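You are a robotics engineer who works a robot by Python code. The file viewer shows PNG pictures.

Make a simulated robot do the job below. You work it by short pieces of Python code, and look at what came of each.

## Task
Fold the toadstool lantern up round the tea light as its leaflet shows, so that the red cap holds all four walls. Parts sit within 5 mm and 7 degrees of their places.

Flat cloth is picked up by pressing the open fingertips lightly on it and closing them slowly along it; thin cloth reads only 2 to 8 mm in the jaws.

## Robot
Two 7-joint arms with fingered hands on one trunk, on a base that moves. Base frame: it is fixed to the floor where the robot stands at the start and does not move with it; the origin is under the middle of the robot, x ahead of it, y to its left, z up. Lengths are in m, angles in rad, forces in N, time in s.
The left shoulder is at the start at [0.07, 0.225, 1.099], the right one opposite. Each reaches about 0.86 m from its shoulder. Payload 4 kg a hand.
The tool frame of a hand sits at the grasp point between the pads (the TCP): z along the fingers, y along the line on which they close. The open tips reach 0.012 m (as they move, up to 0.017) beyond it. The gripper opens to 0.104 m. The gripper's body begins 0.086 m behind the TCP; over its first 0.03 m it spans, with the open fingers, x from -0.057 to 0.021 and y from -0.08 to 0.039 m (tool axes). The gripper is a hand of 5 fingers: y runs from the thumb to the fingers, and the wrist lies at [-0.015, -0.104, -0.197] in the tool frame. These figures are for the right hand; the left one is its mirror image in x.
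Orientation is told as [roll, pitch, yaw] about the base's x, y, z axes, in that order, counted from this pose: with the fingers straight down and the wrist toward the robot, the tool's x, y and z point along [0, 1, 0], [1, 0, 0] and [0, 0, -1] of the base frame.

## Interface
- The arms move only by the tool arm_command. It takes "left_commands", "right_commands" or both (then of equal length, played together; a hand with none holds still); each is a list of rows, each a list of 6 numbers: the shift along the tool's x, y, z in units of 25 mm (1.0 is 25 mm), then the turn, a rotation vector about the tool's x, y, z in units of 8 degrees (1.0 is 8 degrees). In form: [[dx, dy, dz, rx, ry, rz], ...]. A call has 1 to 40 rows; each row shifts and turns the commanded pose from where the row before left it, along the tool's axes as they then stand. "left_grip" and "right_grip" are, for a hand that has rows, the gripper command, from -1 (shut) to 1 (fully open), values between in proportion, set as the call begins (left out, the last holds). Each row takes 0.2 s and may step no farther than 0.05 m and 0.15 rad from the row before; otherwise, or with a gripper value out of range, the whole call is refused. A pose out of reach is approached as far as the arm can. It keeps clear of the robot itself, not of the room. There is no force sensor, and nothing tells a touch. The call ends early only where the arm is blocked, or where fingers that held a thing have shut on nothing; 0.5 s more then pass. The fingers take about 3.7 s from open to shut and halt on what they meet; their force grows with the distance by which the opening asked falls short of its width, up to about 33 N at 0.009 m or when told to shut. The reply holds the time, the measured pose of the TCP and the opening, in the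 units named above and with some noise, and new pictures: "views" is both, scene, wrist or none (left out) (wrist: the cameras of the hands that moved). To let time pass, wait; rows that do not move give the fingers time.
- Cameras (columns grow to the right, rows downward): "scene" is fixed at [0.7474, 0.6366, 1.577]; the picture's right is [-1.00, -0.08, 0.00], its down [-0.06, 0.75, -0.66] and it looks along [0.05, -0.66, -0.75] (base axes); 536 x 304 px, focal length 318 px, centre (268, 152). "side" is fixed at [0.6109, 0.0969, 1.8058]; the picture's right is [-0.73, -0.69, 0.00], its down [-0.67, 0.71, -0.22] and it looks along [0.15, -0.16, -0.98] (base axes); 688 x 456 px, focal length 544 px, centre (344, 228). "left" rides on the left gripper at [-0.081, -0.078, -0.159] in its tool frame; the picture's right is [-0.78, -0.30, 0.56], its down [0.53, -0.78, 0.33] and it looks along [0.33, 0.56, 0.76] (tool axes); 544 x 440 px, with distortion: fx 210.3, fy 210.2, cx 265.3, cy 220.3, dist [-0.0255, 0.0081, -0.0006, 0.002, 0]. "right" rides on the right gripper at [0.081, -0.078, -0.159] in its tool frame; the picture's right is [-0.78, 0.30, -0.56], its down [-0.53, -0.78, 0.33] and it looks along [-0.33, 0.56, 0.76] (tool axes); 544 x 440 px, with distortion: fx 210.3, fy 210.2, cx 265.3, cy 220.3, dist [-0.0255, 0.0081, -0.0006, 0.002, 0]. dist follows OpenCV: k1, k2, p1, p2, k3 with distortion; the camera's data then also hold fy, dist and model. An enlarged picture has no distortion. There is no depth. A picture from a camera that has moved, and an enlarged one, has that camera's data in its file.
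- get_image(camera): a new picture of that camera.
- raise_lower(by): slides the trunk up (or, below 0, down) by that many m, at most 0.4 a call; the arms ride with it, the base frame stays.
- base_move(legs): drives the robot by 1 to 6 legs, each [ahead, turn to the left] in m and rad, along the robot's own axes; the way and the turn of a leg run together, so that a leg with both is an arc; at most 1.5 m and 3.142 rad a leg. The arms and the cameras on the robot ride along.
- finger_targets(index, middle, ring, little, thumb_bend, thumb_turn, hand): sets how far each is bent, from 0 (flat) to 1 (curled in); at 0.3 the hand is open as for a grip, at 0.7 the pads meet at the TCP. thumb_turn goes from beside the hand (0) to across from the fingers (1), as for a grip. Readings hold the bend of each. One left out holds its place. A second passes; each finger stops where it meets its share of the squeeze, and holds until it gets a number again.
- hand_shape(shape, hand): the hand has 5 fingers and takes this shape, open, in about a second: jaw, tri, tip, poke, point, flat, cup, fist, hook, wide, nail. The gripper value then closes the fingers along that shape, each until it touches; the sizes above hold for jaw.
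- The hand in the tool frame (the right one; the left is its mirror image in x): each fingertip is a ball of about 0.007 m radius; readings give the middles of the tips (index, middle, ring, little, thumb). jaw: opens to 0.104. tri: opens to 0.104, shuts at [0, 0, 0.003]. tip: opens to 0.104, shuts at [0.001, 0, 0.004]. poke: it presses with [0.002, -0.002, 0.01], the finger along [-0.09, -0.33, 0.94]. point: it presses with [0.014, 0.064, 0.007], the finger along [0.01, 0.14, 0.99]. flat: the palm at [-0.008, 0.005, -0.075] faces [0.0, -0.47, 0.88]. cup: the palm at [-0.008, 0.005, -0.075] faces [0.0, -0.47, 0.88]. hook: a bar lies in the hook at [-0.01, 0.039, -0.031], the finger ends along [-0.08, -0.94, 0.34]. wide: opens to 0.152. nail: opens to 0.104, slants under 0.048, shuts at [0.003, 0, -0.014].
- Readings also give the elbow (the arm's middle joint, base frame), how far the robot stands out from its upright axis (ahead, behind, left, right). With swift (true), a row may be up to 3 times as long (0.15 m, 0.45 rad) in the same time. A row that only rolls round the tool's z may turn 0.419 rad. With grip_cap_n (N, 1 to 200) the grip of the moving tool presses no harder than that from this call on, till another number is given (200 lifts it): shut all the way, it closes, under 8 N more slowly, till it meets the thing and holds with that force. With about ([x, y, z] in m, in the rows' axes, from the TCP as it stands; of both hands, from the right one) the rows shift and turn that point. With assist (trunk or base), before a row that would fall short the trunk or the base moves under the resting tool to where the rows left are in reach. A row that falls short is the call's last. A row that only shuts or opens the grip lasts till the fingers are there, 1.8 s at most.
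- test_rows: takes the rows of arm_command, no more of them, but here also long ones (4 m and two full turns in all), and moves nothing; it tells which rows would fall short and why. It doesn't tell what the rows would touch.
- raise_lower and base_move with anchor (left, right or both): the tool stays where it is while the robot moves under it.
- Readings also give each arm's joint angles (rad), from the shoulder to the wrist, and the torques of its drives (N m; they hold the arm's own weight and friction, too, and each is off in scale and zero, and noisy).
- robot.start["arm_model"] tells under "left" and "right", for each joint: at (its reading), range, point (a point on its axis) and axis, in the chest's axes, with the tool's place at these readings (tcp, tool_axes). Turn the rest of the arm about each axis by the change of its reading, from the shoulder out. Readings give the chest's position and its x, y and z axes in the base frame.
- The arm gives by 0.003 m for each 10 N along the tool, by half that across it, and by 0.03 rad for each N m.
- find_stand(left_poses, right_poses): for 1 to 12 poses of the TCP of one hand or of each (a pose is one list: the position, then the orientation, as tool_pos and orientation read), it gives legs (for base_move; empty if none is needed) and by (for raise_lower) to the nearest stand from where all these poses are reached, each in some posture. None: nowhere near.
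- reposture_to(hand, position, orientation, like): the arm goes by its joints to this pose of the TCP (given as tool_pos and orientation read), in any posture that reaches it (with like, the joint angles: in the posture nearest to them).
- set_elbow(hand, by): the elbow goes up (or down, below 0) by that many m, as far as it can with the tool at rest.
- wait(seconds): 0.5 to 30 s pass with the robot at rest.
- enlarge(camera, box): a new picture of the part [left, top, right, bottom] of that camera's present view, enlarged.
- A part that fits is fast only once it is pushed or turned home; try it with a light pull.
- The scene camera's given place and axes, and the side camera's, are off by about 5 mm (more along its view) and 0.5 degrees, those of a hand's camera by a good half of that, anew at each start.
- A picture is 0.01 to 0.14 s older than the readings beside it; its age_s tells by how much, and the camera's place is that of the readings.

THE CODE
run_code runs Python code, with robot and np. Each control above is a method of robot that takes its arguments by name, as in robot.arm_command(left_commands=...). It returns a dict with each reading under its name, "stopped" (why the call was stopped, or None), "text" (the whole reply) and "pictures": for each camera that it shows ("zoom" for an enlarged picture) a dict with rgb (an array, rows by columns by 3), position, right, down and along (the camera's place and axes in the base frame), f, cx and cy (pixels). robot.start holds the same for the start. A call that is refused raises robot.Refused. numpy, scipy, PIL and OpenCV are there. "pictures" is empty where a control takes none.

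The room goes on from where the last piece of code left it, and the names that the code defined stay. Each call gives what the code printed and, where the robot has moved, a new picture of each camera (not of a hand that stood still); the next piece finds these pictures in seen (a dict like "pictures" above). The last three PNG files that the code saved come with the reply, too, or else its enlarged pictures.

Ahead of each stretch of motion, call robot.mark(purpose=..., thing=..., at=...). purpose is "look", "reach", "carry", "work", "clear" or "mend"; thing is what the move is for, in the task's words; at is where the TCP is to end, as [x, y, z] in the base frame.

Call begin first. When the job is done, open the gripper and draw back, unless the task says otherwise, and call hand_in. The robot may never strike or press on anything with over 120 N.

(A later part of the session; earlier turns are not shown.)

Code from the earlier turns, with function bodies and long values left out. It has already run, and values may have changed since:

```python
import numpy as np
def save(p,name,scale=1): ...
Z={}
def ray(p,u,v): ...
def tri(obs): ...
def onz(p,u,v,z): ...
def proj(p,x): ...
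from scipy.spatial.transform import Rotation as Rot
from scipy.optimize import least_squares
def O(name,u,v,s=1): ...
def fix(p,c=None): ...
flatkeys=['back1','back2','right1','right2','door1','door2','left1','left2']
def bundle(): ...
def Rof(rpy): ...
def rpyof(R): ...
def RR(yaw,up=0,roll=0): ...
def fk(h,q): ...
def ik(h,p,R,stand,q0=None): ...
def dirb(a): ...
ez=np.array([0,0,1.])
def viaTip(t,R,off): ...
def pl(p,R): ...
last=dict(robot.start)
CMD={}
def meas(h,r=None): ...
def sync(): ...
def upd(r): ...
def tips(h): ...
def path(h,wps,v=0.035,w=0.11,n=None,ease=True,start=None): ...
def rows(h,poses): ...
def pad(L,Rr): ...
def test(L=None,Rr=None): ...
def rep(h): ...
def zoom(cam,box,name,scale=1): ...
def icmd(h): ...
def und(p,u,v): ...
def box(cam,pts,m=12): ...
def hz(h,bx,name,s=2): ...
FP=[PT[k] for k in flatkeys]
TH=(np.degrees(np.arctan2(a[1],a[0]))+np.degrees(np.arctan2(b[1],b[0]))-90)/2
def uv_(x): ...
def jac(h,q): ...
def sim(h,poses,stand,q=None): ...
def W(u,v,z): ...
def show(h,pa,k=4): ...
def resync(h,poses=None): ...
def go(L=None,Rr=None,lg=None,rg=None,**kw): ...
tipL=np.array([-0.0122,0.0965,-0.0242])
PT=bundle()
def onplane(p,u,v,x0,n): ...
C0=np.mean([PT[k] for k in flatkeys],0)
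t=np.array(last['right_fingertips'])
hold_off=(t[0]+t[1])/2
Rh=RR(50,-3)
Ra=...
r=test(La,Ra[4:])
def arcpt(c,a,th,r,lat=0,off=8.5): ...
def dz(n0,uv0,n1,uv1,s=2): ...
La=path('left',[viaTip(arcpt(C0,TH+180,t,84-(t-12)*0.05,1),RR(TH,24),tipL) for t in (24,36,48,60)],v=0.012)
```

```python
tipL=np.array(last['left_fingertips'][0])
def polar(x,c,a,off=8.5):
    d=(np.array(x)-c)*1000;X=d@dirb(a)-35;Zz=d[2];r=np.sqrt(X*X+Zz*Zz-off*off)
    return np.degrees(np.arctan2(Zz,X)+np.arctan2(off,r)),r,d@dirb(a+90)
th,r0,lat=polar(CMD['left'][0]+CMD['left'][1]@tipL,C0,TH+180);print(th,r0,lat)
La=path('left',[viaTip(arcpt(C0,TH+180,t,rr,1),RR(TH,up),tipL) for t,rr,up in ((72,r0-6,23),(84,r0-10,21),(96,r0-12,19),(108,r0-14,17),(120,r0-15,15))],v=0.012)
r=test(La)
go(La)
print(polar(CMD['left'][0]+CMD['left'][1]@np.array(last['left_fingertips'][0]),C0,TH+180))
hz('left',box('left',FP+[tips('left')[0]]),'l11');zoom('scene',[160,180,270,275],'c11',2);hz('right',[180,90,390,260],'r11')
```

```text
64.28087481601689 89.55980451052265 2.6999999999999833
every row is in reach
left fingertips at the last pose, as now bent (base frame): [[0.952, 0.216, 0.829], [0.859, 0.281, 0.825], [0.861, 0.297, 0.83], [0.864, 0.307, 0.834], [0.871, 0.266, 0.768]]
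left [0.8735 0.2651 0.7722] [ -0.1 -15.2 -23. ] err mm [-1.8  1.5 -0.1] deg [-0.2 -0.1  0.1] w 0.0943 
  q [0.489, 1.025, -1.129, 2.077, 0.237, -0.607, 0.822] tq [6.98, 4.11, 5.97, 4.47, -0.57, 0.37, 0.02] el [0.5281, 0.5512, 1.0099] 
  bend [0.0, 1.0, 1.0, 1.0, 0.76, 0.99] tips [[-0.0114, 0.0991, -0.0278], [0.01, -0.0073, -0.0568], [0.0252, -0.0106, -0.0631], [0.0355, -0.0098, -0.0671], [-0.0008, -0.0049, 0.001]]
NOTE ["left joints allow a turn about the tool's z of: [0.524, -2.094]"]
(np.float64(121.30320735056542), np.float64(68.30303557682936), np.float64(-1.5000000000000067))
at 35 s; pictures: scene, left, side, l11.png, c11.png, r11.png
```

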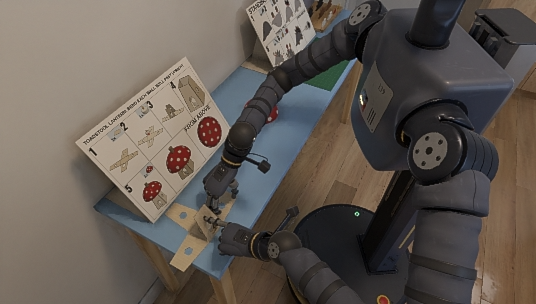

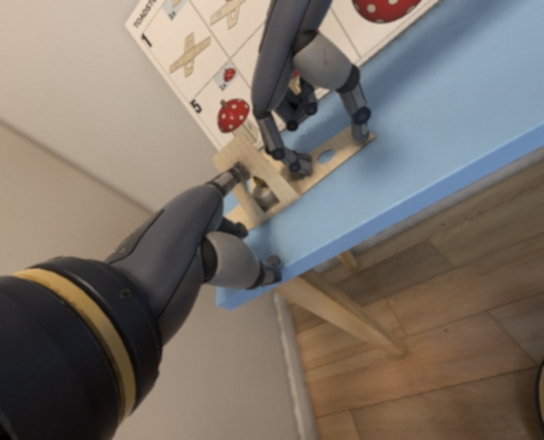

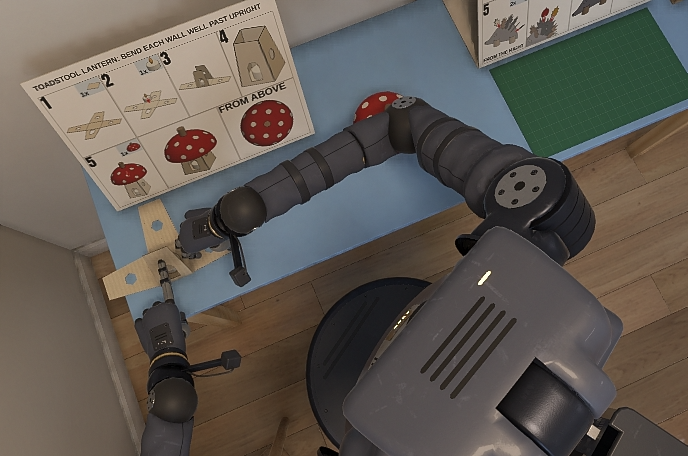

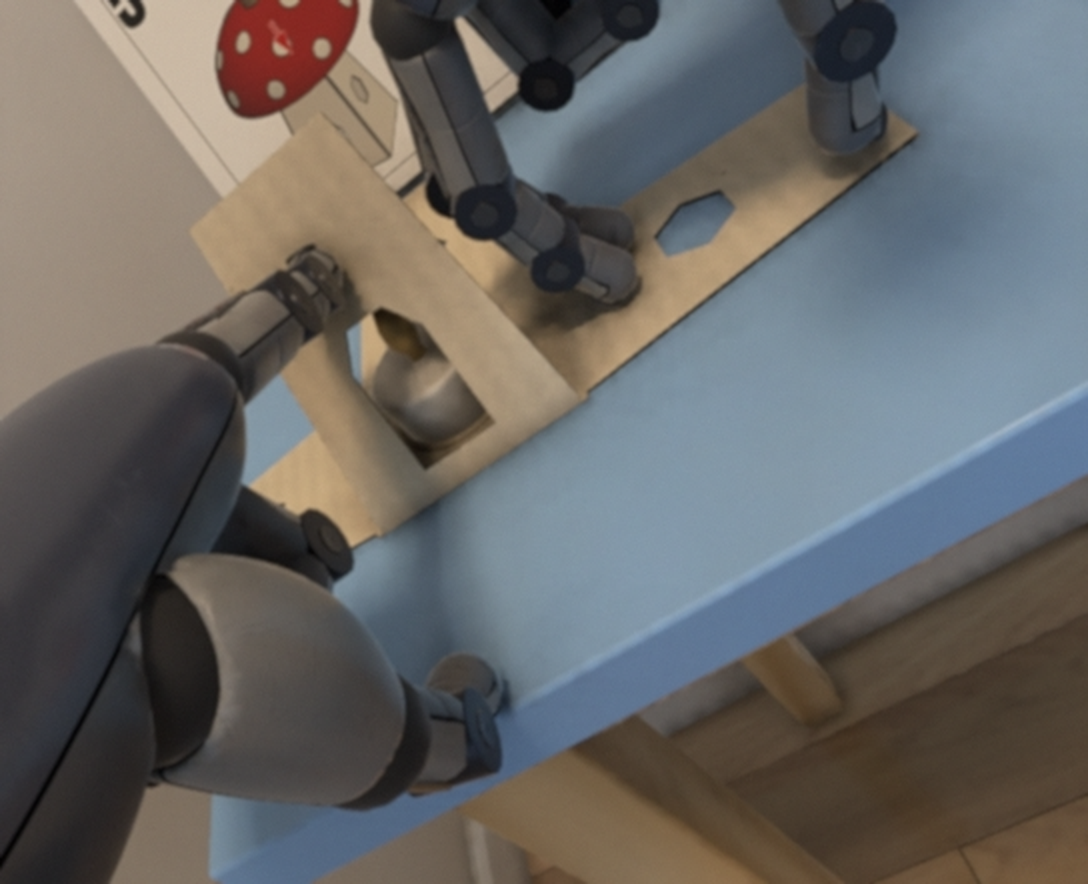

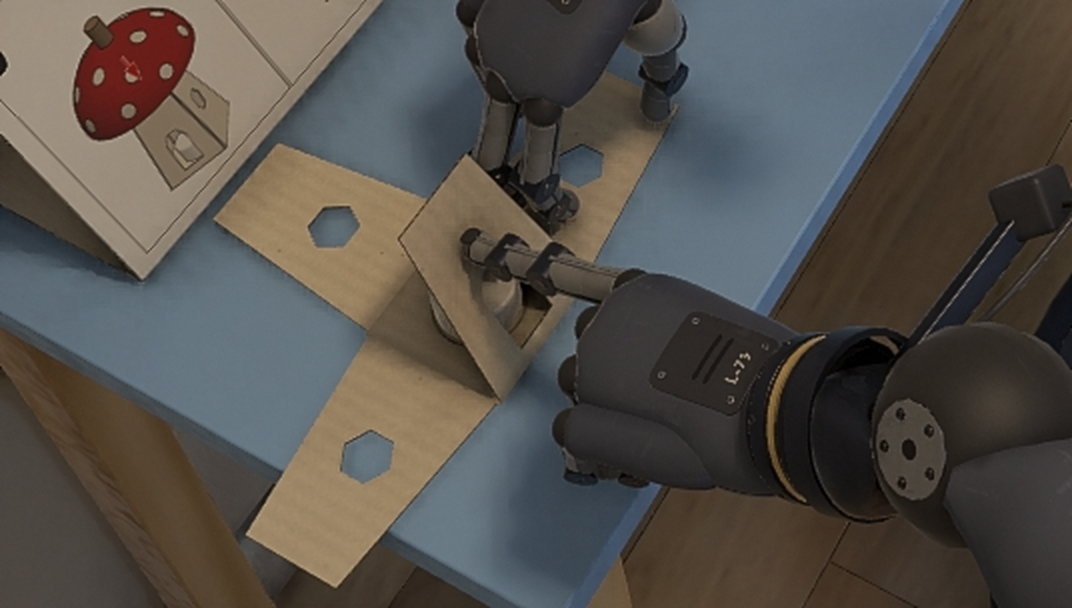

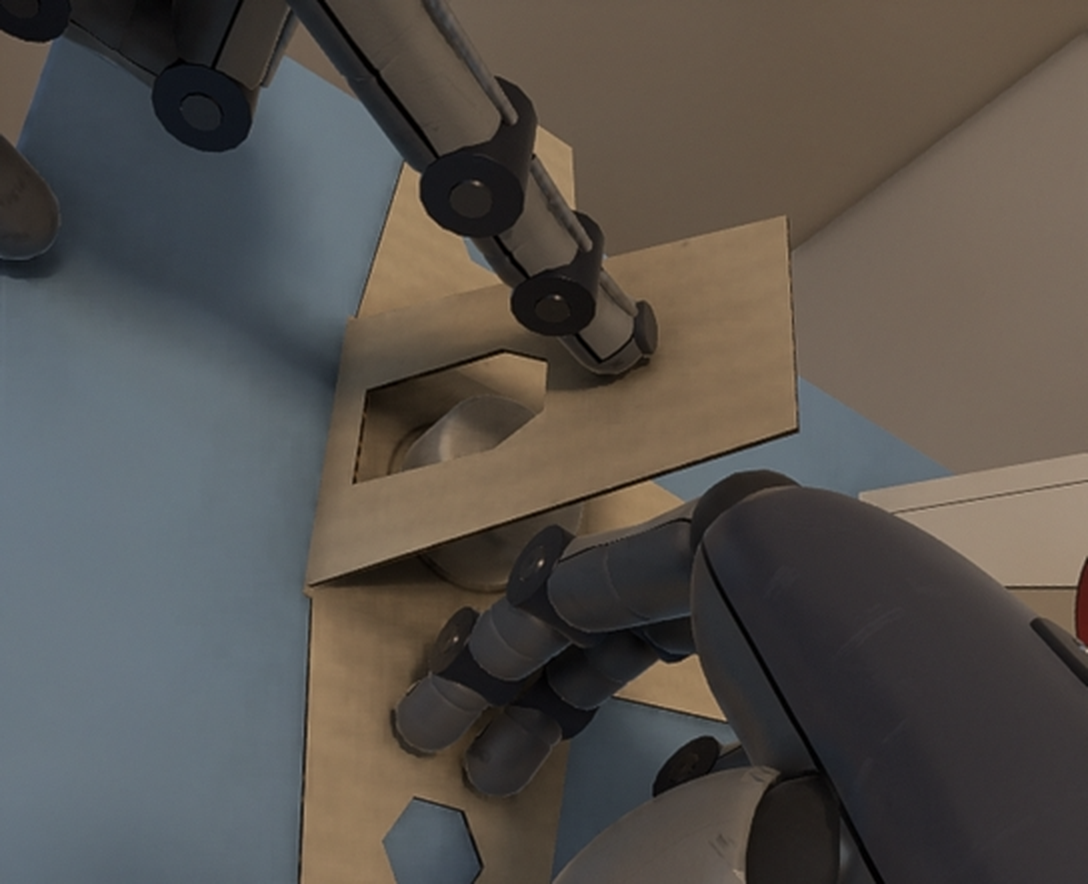

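```python
WA={'back':0,'left':90,'door':180,'right':270}
SH=dict(x=C0[0],y=C0[1],z=C0[2],yaw=TH,rx=0,ry=0,back=0,left=0,door=120,right=0)
def sp(S,wall,r,lat):
    # lat>0: counter-clockwise side seen from above
    if wall=='c': loc=np.array([0,0,r],float)
    else:
        t=np.radians(S[wall]);a=WA[wall];loc=dirb(a)*(35+r*np.cos(t))+ez*r*np.sin(t)+dirb(a+90)*lat
    return np.array([S['x'],S['y'],S['z']])+Rot.from_euler('xyz',[S['rx'],S['ry'],S['yaw']],degrees=True).apply(loc)/1000
def nm(s):
    w,k=s[:-2],s[-2:];return (w,95 if k[0]=='T' else 0,(22.8 if k[0]=='T' else 34.6)*(1 if k[1]=='+' else -1))
def fit(data,free):
    L=[(fix(Z[n]),nm(k),np.array(uv)/s) for n,s,d in data for k,uv in d.items()]
    pn=[n for n,s,d in data if Z[n]['cam'] in('left','right')];idx=[n for n,s,d in data for k in d]
    def res(x):
        S=dict(SH);S.update(zip(free,x));of=x[len(free):].reshape(-1,3);r=list(of.ravel()/0.001)
        for (q,k,uv),n in zip(L,idx):
            X=sp(S,*k)+(of[pn.index(n)] if n in pn else 0);r+=list((proj(q,X)-uv)*((X-q['position'])@q['along'])/q['f']/0.0006)
        return np.array(r)
    s=least_squares(res,np.r_[[SH[k] for k in free],np.zeros(3*len(pn))],x_scale=[.001 if k in'xyz' else 1 for k in free]+[.001]*(3*len(pn)))
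    SH.update(zip(free,[float(a) for a in s.x]));print('centre',uv_([SH['x'],SH['y'],SH['z']]),{k:round(SH[k],1) for k in SH if k not in 'xyz'},'rms mm',round(0.6*np.sqrt(np.mean(s.fun**2)),2))
fit([('c11',2,{'doorT+':(470,154),'doorT-':(398,238),'leftT+':(336,587),'leftT-':(247,537),'backT+':(214,219),'backT-':(278,143),'doorB-':(499,402)}),('r11',2,{'doorT+':(799,428),'doorT-':(787,217),'doorB+':(307,589),'doorB-':(349,320)}),('l11',2,{'doorT+':(320,115),'doorT-':(190,231),'doorB+':(585,399),'doorB-':(380,536),'rightT-':(918,132)})],['x','y','yaw','door'])
tipL=np.array(last['left_fingertips'][0])
robot.mark(purpose='clear',thing='door wall of the lantern',at=list(viaTip(arcpt(C0,TH+180,70,80,1),RR(TH,15),tipL)[0]))
La=path('left',[viaTip(arcpt(C0,TH+180,t,rr,-1),RR(TH,15),tipL) for t,rr in ((105,70),(90,73),(70,80))],v=0.012)
go(La)
hz('left',box('left',FP+[tips('left')[0],W(-30,0,100)]),'l12');zoom('scene',[160,180,270,275],'c12',2);hz('right',[180,70,390,260],'r12')
```

```text
centre [ 2.4 -0.2  0. ] {'yaw': -23.7, 'rx': 0, 'ry': 0, 'back': 0, 'left': 0, 'door': 117.0, 'right': 0} rms mm 0.52
left [0.8164 0.2861 0.7824] [ -0.1 -15.2 -23. ] err mm [-0.3 -2.   0.6] deg [-0.2 -0.1  0.1] w 0.108 
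  q [0.314, 1.203, -1.054, 2.229, 0.096, -0.553, 0.949] tq [5.77, 5.24, 5.34, 4.82, -0.43, 0.24, -0.06] el [0.48, 0.5728, 1.0463] 
  bend [0.0, 1.0, 1.0, 1.0, 0.56, 0.96] tips [[-0.0108, 0.0956, -0.0253], [0.01, -0.0073, -0.0568], [0.0252, -0.0106, -0.0631], [0.0355, -0.0098, -0.0671], [-0.0068, -0.0232, 0.0013]]
NOTE ["left joints allow a turn about the tool's z of: [0.349, -2.094]"]
at 36 s; pictures: scene, left, side, l12.png, c12.png, r12.png
```

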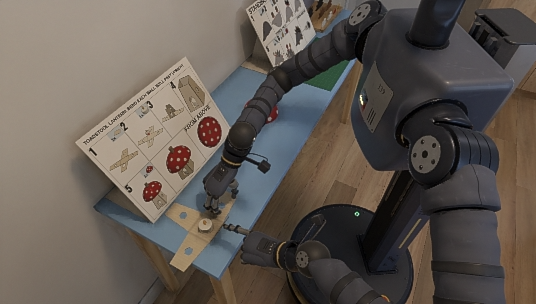

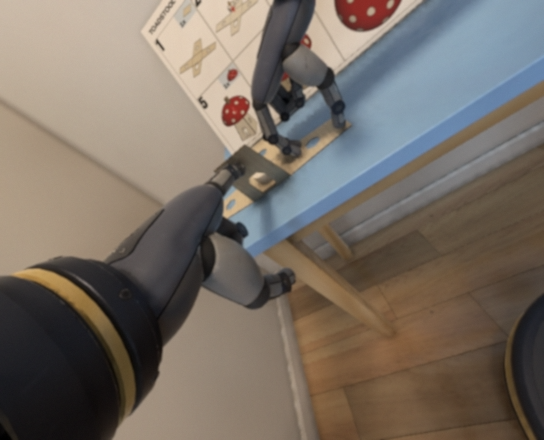

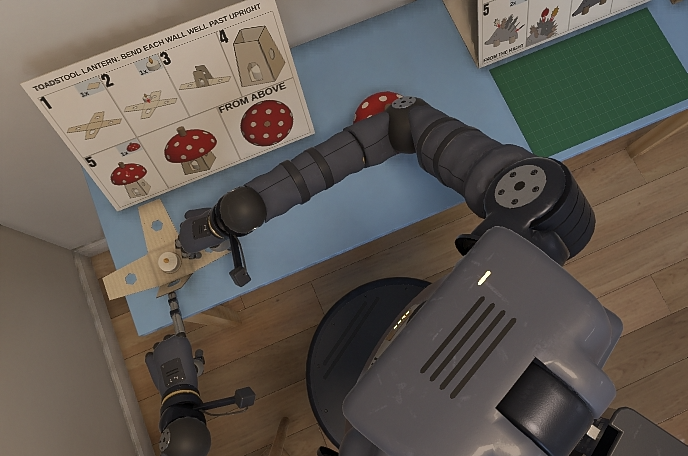

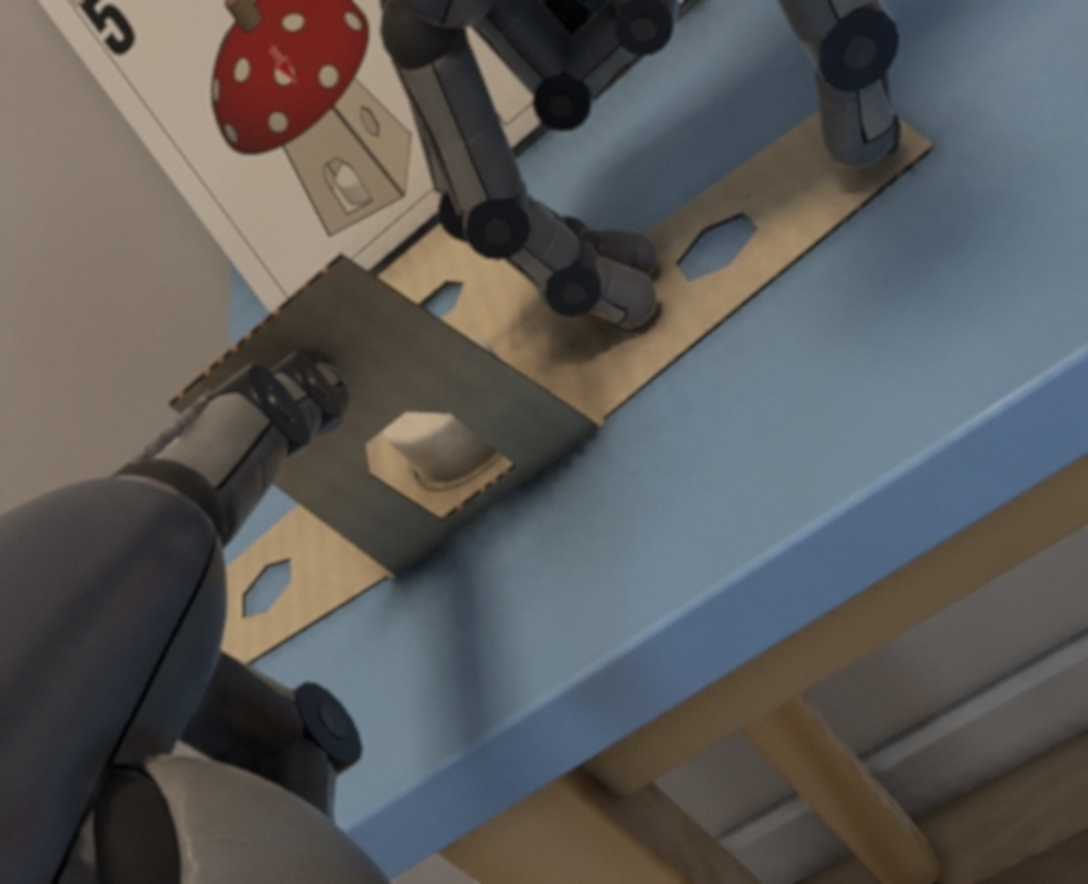

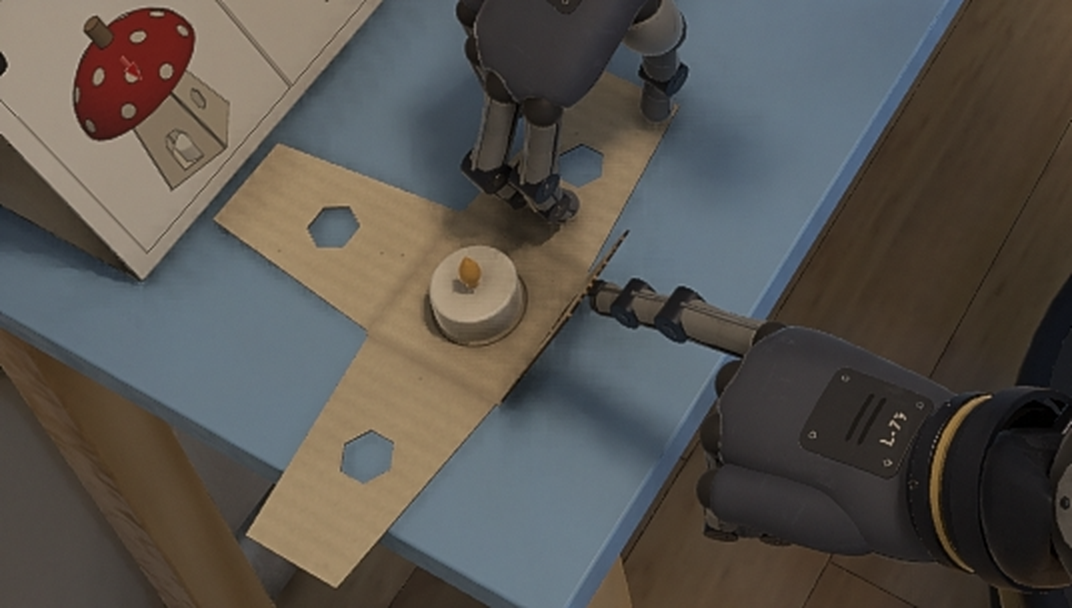

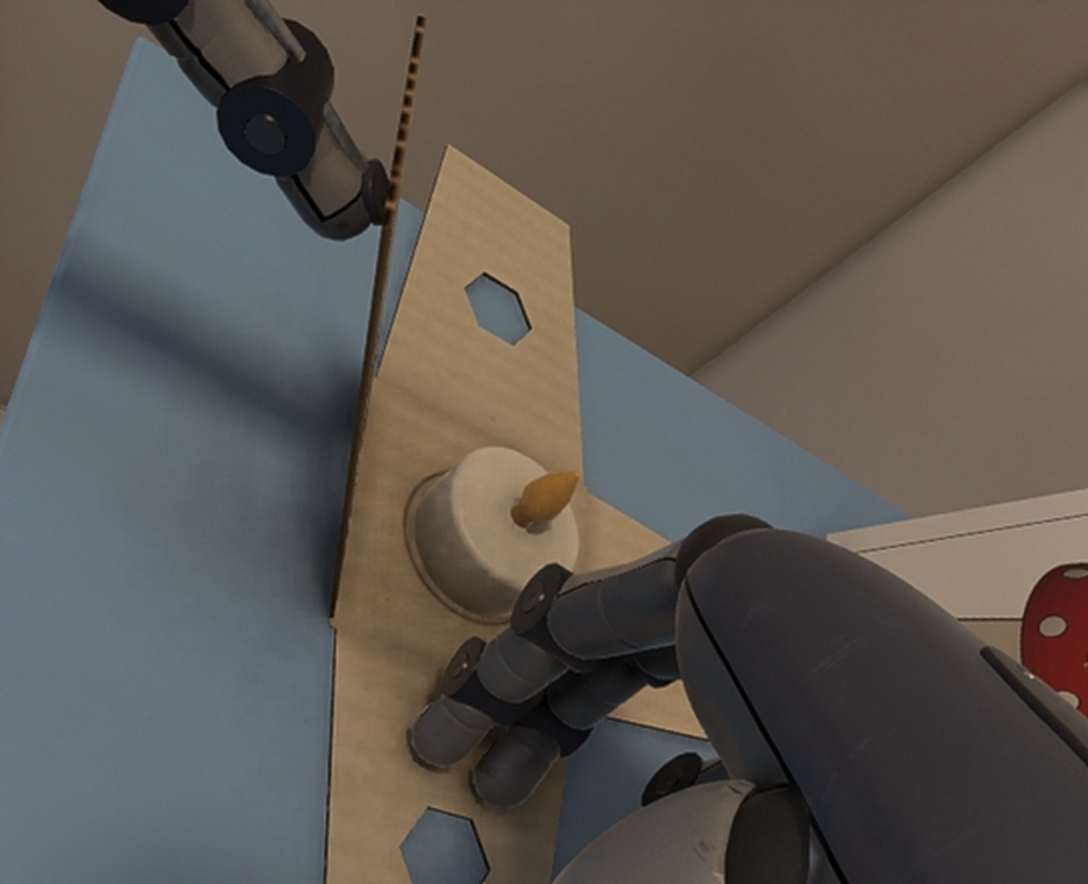

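```python
fit([('c12',2,{'doorT+':(627,231),'doorB-':(499,403)}),('r12',2,{'doorT+':(390,212),'doorT-':(421,16),'doorB+':(332,621)}),('l12',2,{'doorT+':(341,255),'doorT-':(171,403),'doorB+':(602,424),'doorB-':(393,577),'rightT-':(933,145)})],['door'])
tipL=np.array(last['left_fingertips'][0])
La=path('left',[viaTip(arcpt(C0,TH+180,t,rr,0),RR(TH,15),tipL) for t,rr in ((58,82),(45,84))],v=0.012)
go(La)
hz('left',box('left',FP+[tips('left')[0],W(-30,0,100)]),'l13');zoom('scene',[160,180,270,275],'c13',2);hz('right',[180,70,390,260],'r13')
```

```text
centre [ 2.4 -0.2  0. ] {'yaw': -23.7, 'rx': 0, 'ry': 0, 'back': 0, 'left': 0, 'door': 66.9, 'right': 0} rms mm 0.39
left [0.7903 0.2975 0.7661] [ -0.1 -15.2 -23. ] err mm [-0.6  0.1 -0.2] deg [-0.1 -0.1  0.1] w 0.108 
  q [0.175, 1.248, -1.007, 2.234, -0.061, -0.494, 1.056] tq [5.0, 5.43, 5.05, 5.31, -0.38, 0.09, -0.04] el [0.4592, 0.5776, 1.0541] 
  bend [0.0, 1.0, 1.0, 1.0, 0.55, 0.96] tips [[-0.0108, 0.0956, -0.0253], [0.01, -0.0073, -0.0568], [0.0252, -0.0106, -0.0631], [0.0355, -0.0098, -0.0671], [-0.0068, -0.0232, 0.0013]]
NOTE ["left joints allow a turn about the tool's z of: [0.349, -2.269]"]
at 38 s; pictures: scene, left, side, l13.png, c13.png, r13.png
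```

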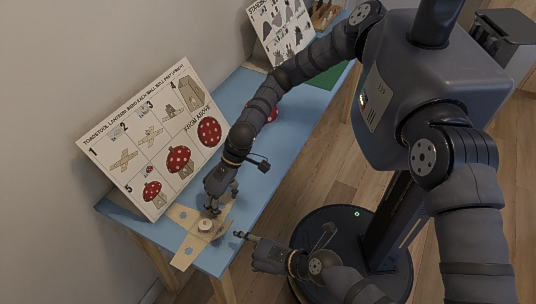

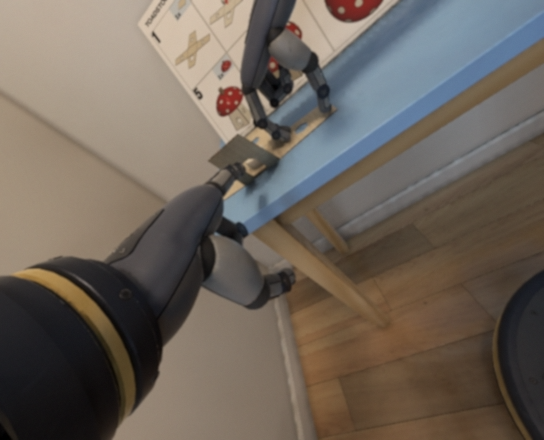

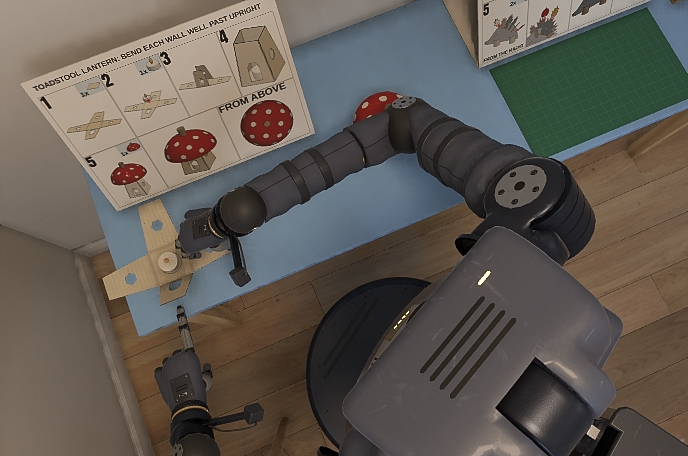

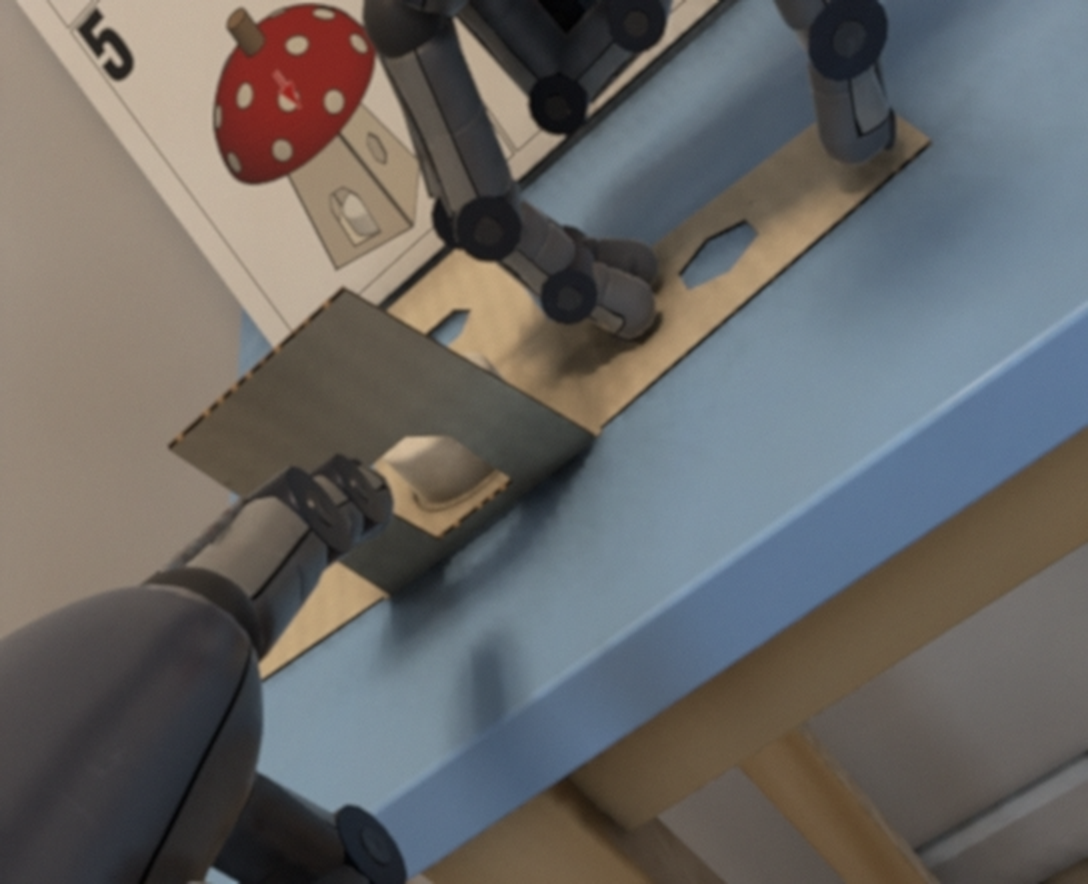

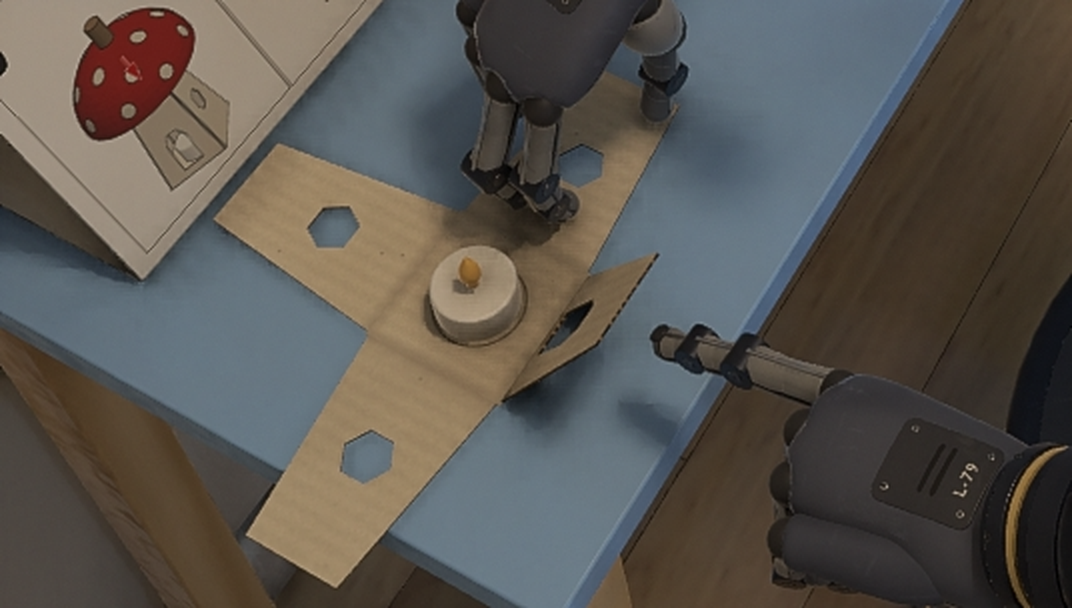

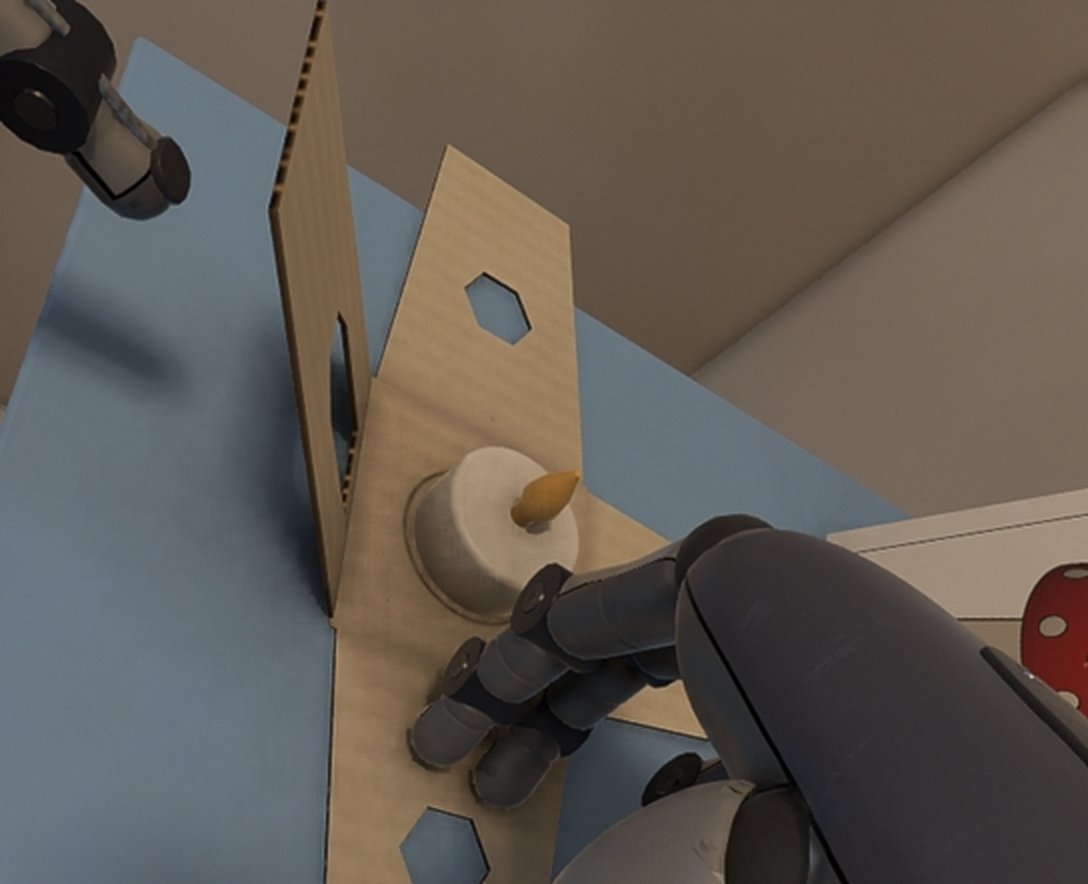

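```python
fit([('c13',2,{'doorT+':(658,254),'doorT-':(598,342),'doorB-':(499,403)}),('r13',2,{'doorT+':(274,208),'doorB+':(332,621)}),('l13',2,{'doorT+':(344,289),'doorT-':(170,445),'doorB+':(598,434),'doorB-':(388,595),'rightT-':(930,142)})],['door'])
x,e=tri([(fix(Z['c13']),466/2,257/2),(fix(Z['r13']),577/2,473/2)]);print(uv_(x),e)
print(last['time'])
```

```text
centre [ 2.4 -0.2  0. ] {'yaw': -23.7, 'rx': 0, 'ry': 0, 'back': 0, 'left': 0, 'door': 57.5, 'right': 0} rms mm 0.37
[ 2.1 -0.5 39.2] [0.0006320822984828542, 0.0006320822984829727]
37.8
at 38 s; pictures: none, as the robot has not moved
```

```python
def cen(): return np.array([SH['x'],SH['y'],SH['z']])
A=SH['yaw']+180
La=path('left',[viaTip(arcpt(cen(),A,t,rr,0,of),RR(TH,up),tipL) for t,rr,up,of in ((60,86,15,8.5),(78,85,13,8.5),(96,83,10,8),(113,81,7,7),(129,79,4,6))],v=0.018)
robot.mark(purpose='work',thing='door wall of the lantern',at=list(La[-1][0]))
r=test(La)
go(La)
print(polar(CMD['left'][0]+CMD['left'][1]@np.array(last['left_fingertips'][0]),cen(),A,6),last['time'])
hz('left',box('left',[W(-40,40,0),W(-40,-40,0),W(40,30,90),W(40,-40,90),W(40,-40,0)]),'l14');zoom('scene',[175,195,240,250],'c14',2);hz('right',[220,120,360,230],'r14')
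```

```text
every row is in reach
left fingertips at the last pose, as now bent (base frame): [[0.969, 0.208, 0.826], [0.881, 0.269, 0.851], [0.883, 0.285, 0.857], [0.888, 0.295, 0.861], [0.862, 0.259, 0.791]]
left [0.8855 0.2566 0.7955] [  0.3  -3.9 -23.1] err mm [-1.9  0.8  0.2] deg [ 0.3 -0.   0.1] w 0.108 
  q [0.716, 0.948, -1.189, 2.073, 0.585, -0.892, 0.649] tq [8.53, 3.68, 6.71, 4.39, -0.55, 0.36, 0.01] el [0.575, 0.5442, 1.0157] 
  bend [0.0, 1.0, 1.0, 1.0, 0.56, 0.96] tips [[-0.0108, 0.0956, -0.0253], [0.01, -0.0073, -0.0568], [0.0252, -0.0106, -0.0631], [0.0355, -0.0098, -0.0671], [-0.0068, -0.0232, 0.0013]]
NOTE ["left joints allow a turn about the tool's z of: [3.665, -1.396]"]
(np.float64(129.0), np.float64(78.99999999999997), np.float64(8.074361170985277e-15)) 40.0
at 40 s; pictures: scene, left, side, l14.png, c14.png, r14.png
```

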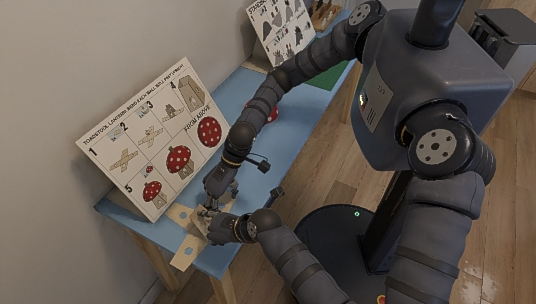

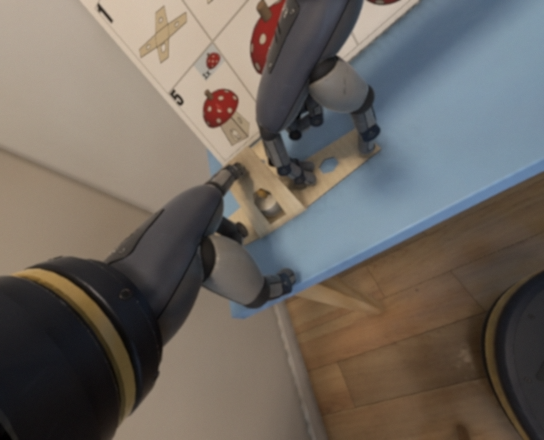

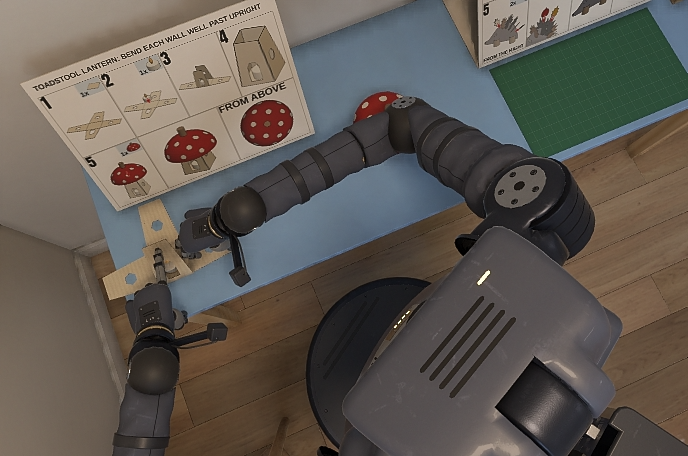

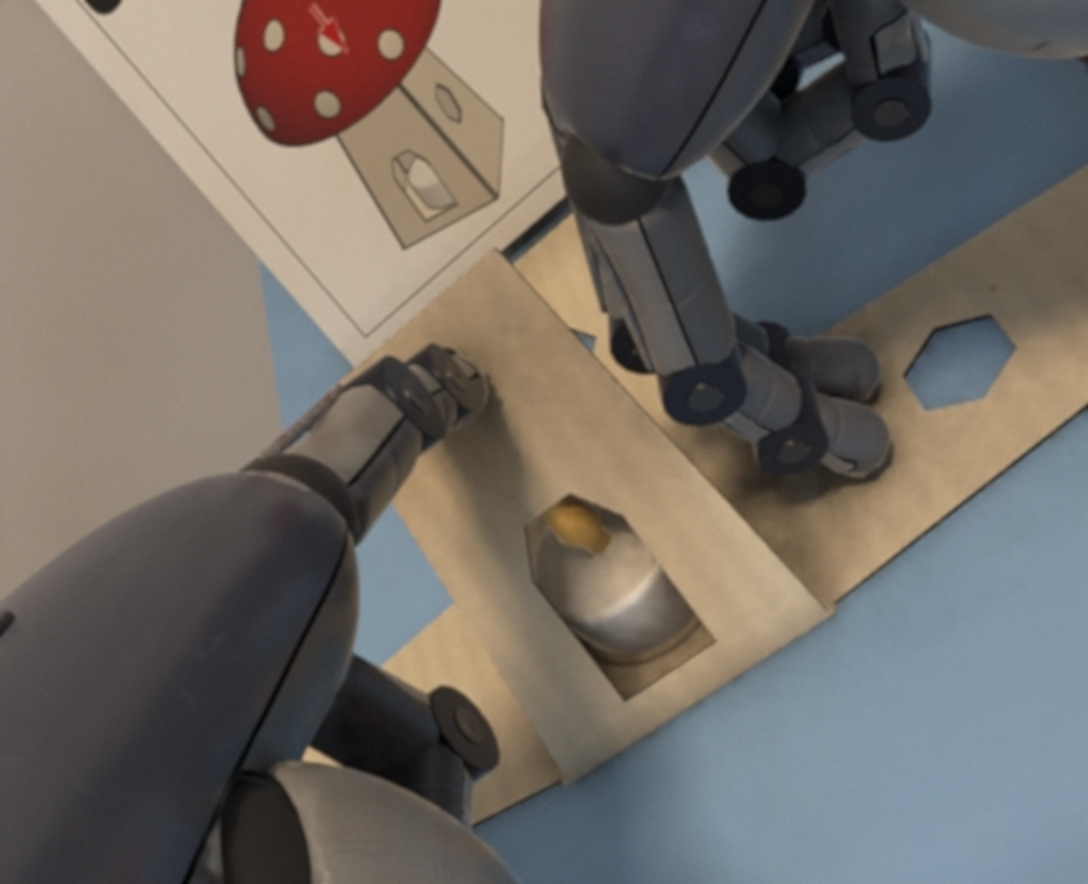

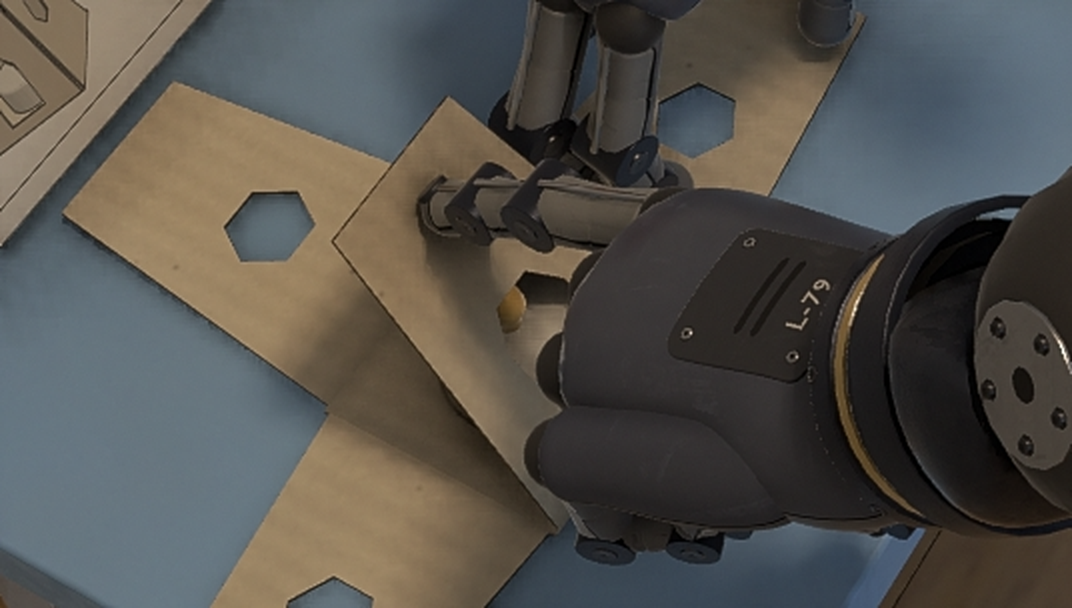

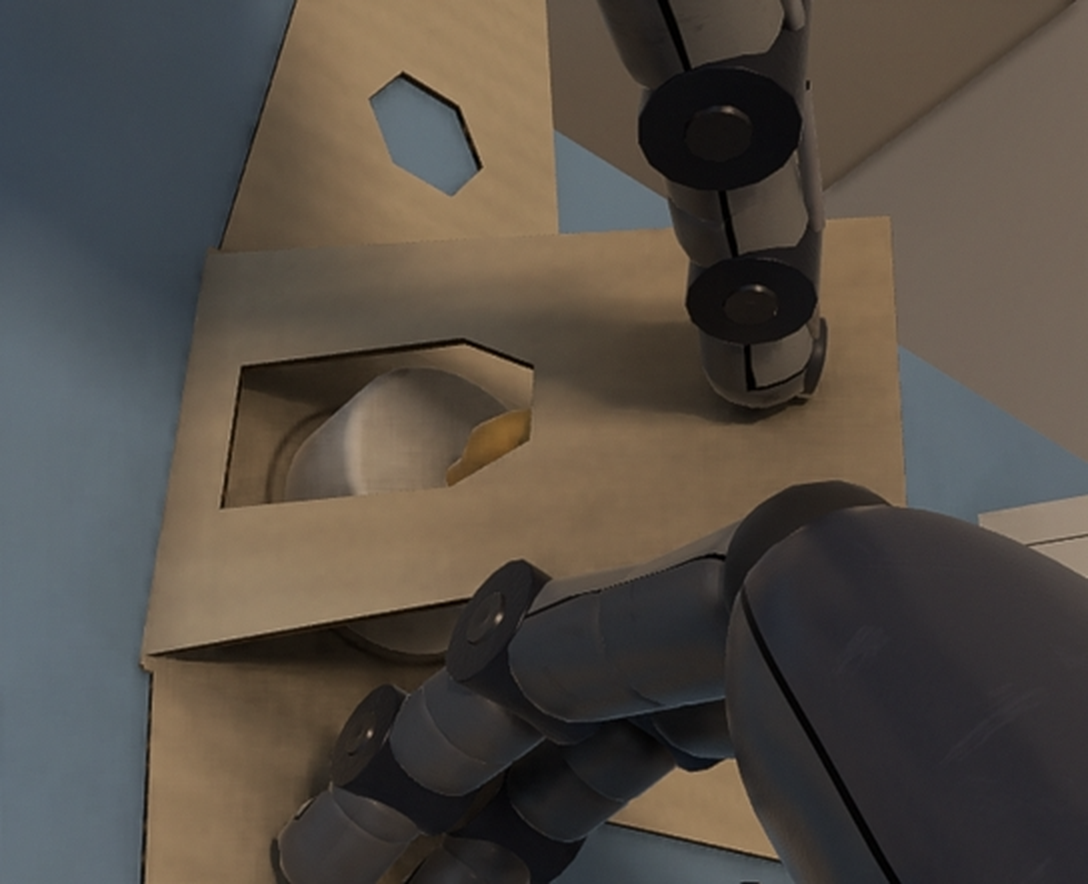

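```python
fit([('c14',2,{'doorT+':(447,96),'doorT-':(332,240),'doorB-':(556,531),'backT+':(63,213),'backT-':(175,82)}),('r14',2,{'doorT-':(889,217),'doorB+':(142,657),'doorB-':(207,251)}),('l14',2,{'doorT+':(498,249),'doorB+':(831,614),'doorB-':(566,783)})],['x','y','yaw','door'])
upd(robot.wait(seconds=5))
La=path('left',[viaTip(arcpt(cen(),A,t,rr,0,of),RR(TH,up),tipL) for t,rr,up,of in ((113,79,6,7),(96,79,8,8),(78,79,10,8.5),(58,80,12,8.5))],v=0.018)
robot.mark(purpose='clear',thing='door wall of the lantern',at=list(La[-1][0]))
go(La)
hz('left',box('left',FP+[tips('left')[0],W(-30,0,100)]),'l15');zoom('scene',[160,180,270,275],'c15',2);hz('right',[180,60,390,260],'r15')
```

```text
centre [2.3 0.1 0. ] {'yaw': -24.0, 'rx': 0, 'ry': 0, 'back': 0, 'left': 0, 'door': 129.8, 'right': 0} rms mm 0.36
left [0.8045 0.2909 0.779 ] [ -0.2 -11.8 -22.9] err mm [-1.2 -1.2 -1.8] deg [-0.1  0.2  0.2] w 0.108 
  q [0.363, 1.227, -1.103, 2.248, 0.173, -0.59, 0.915] tq [5.7, 5.19, 5.24, 4.43, -0.41, 0.19, -0.03] el [0.4832, 0.5785, 1.0531] 
  bend [0.0, 1.0, 1.0, 1.0, 0.55, 0.96] tips [[-0.0108, 0.0956, -0.0253], [0.01, -0.0073, -0.0568], [0.0252, -0.0106, -0.0631], [0.0355, -0.0098, -0.0671], [-0.0068, -0.0232, 0.0013]]
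NOTE ["left joints allow a turn about the tool's z of: [0.349, -2.094]"]
at 47 s; pictures: scene, left, side, l15.png, c15.png, r15.png
```

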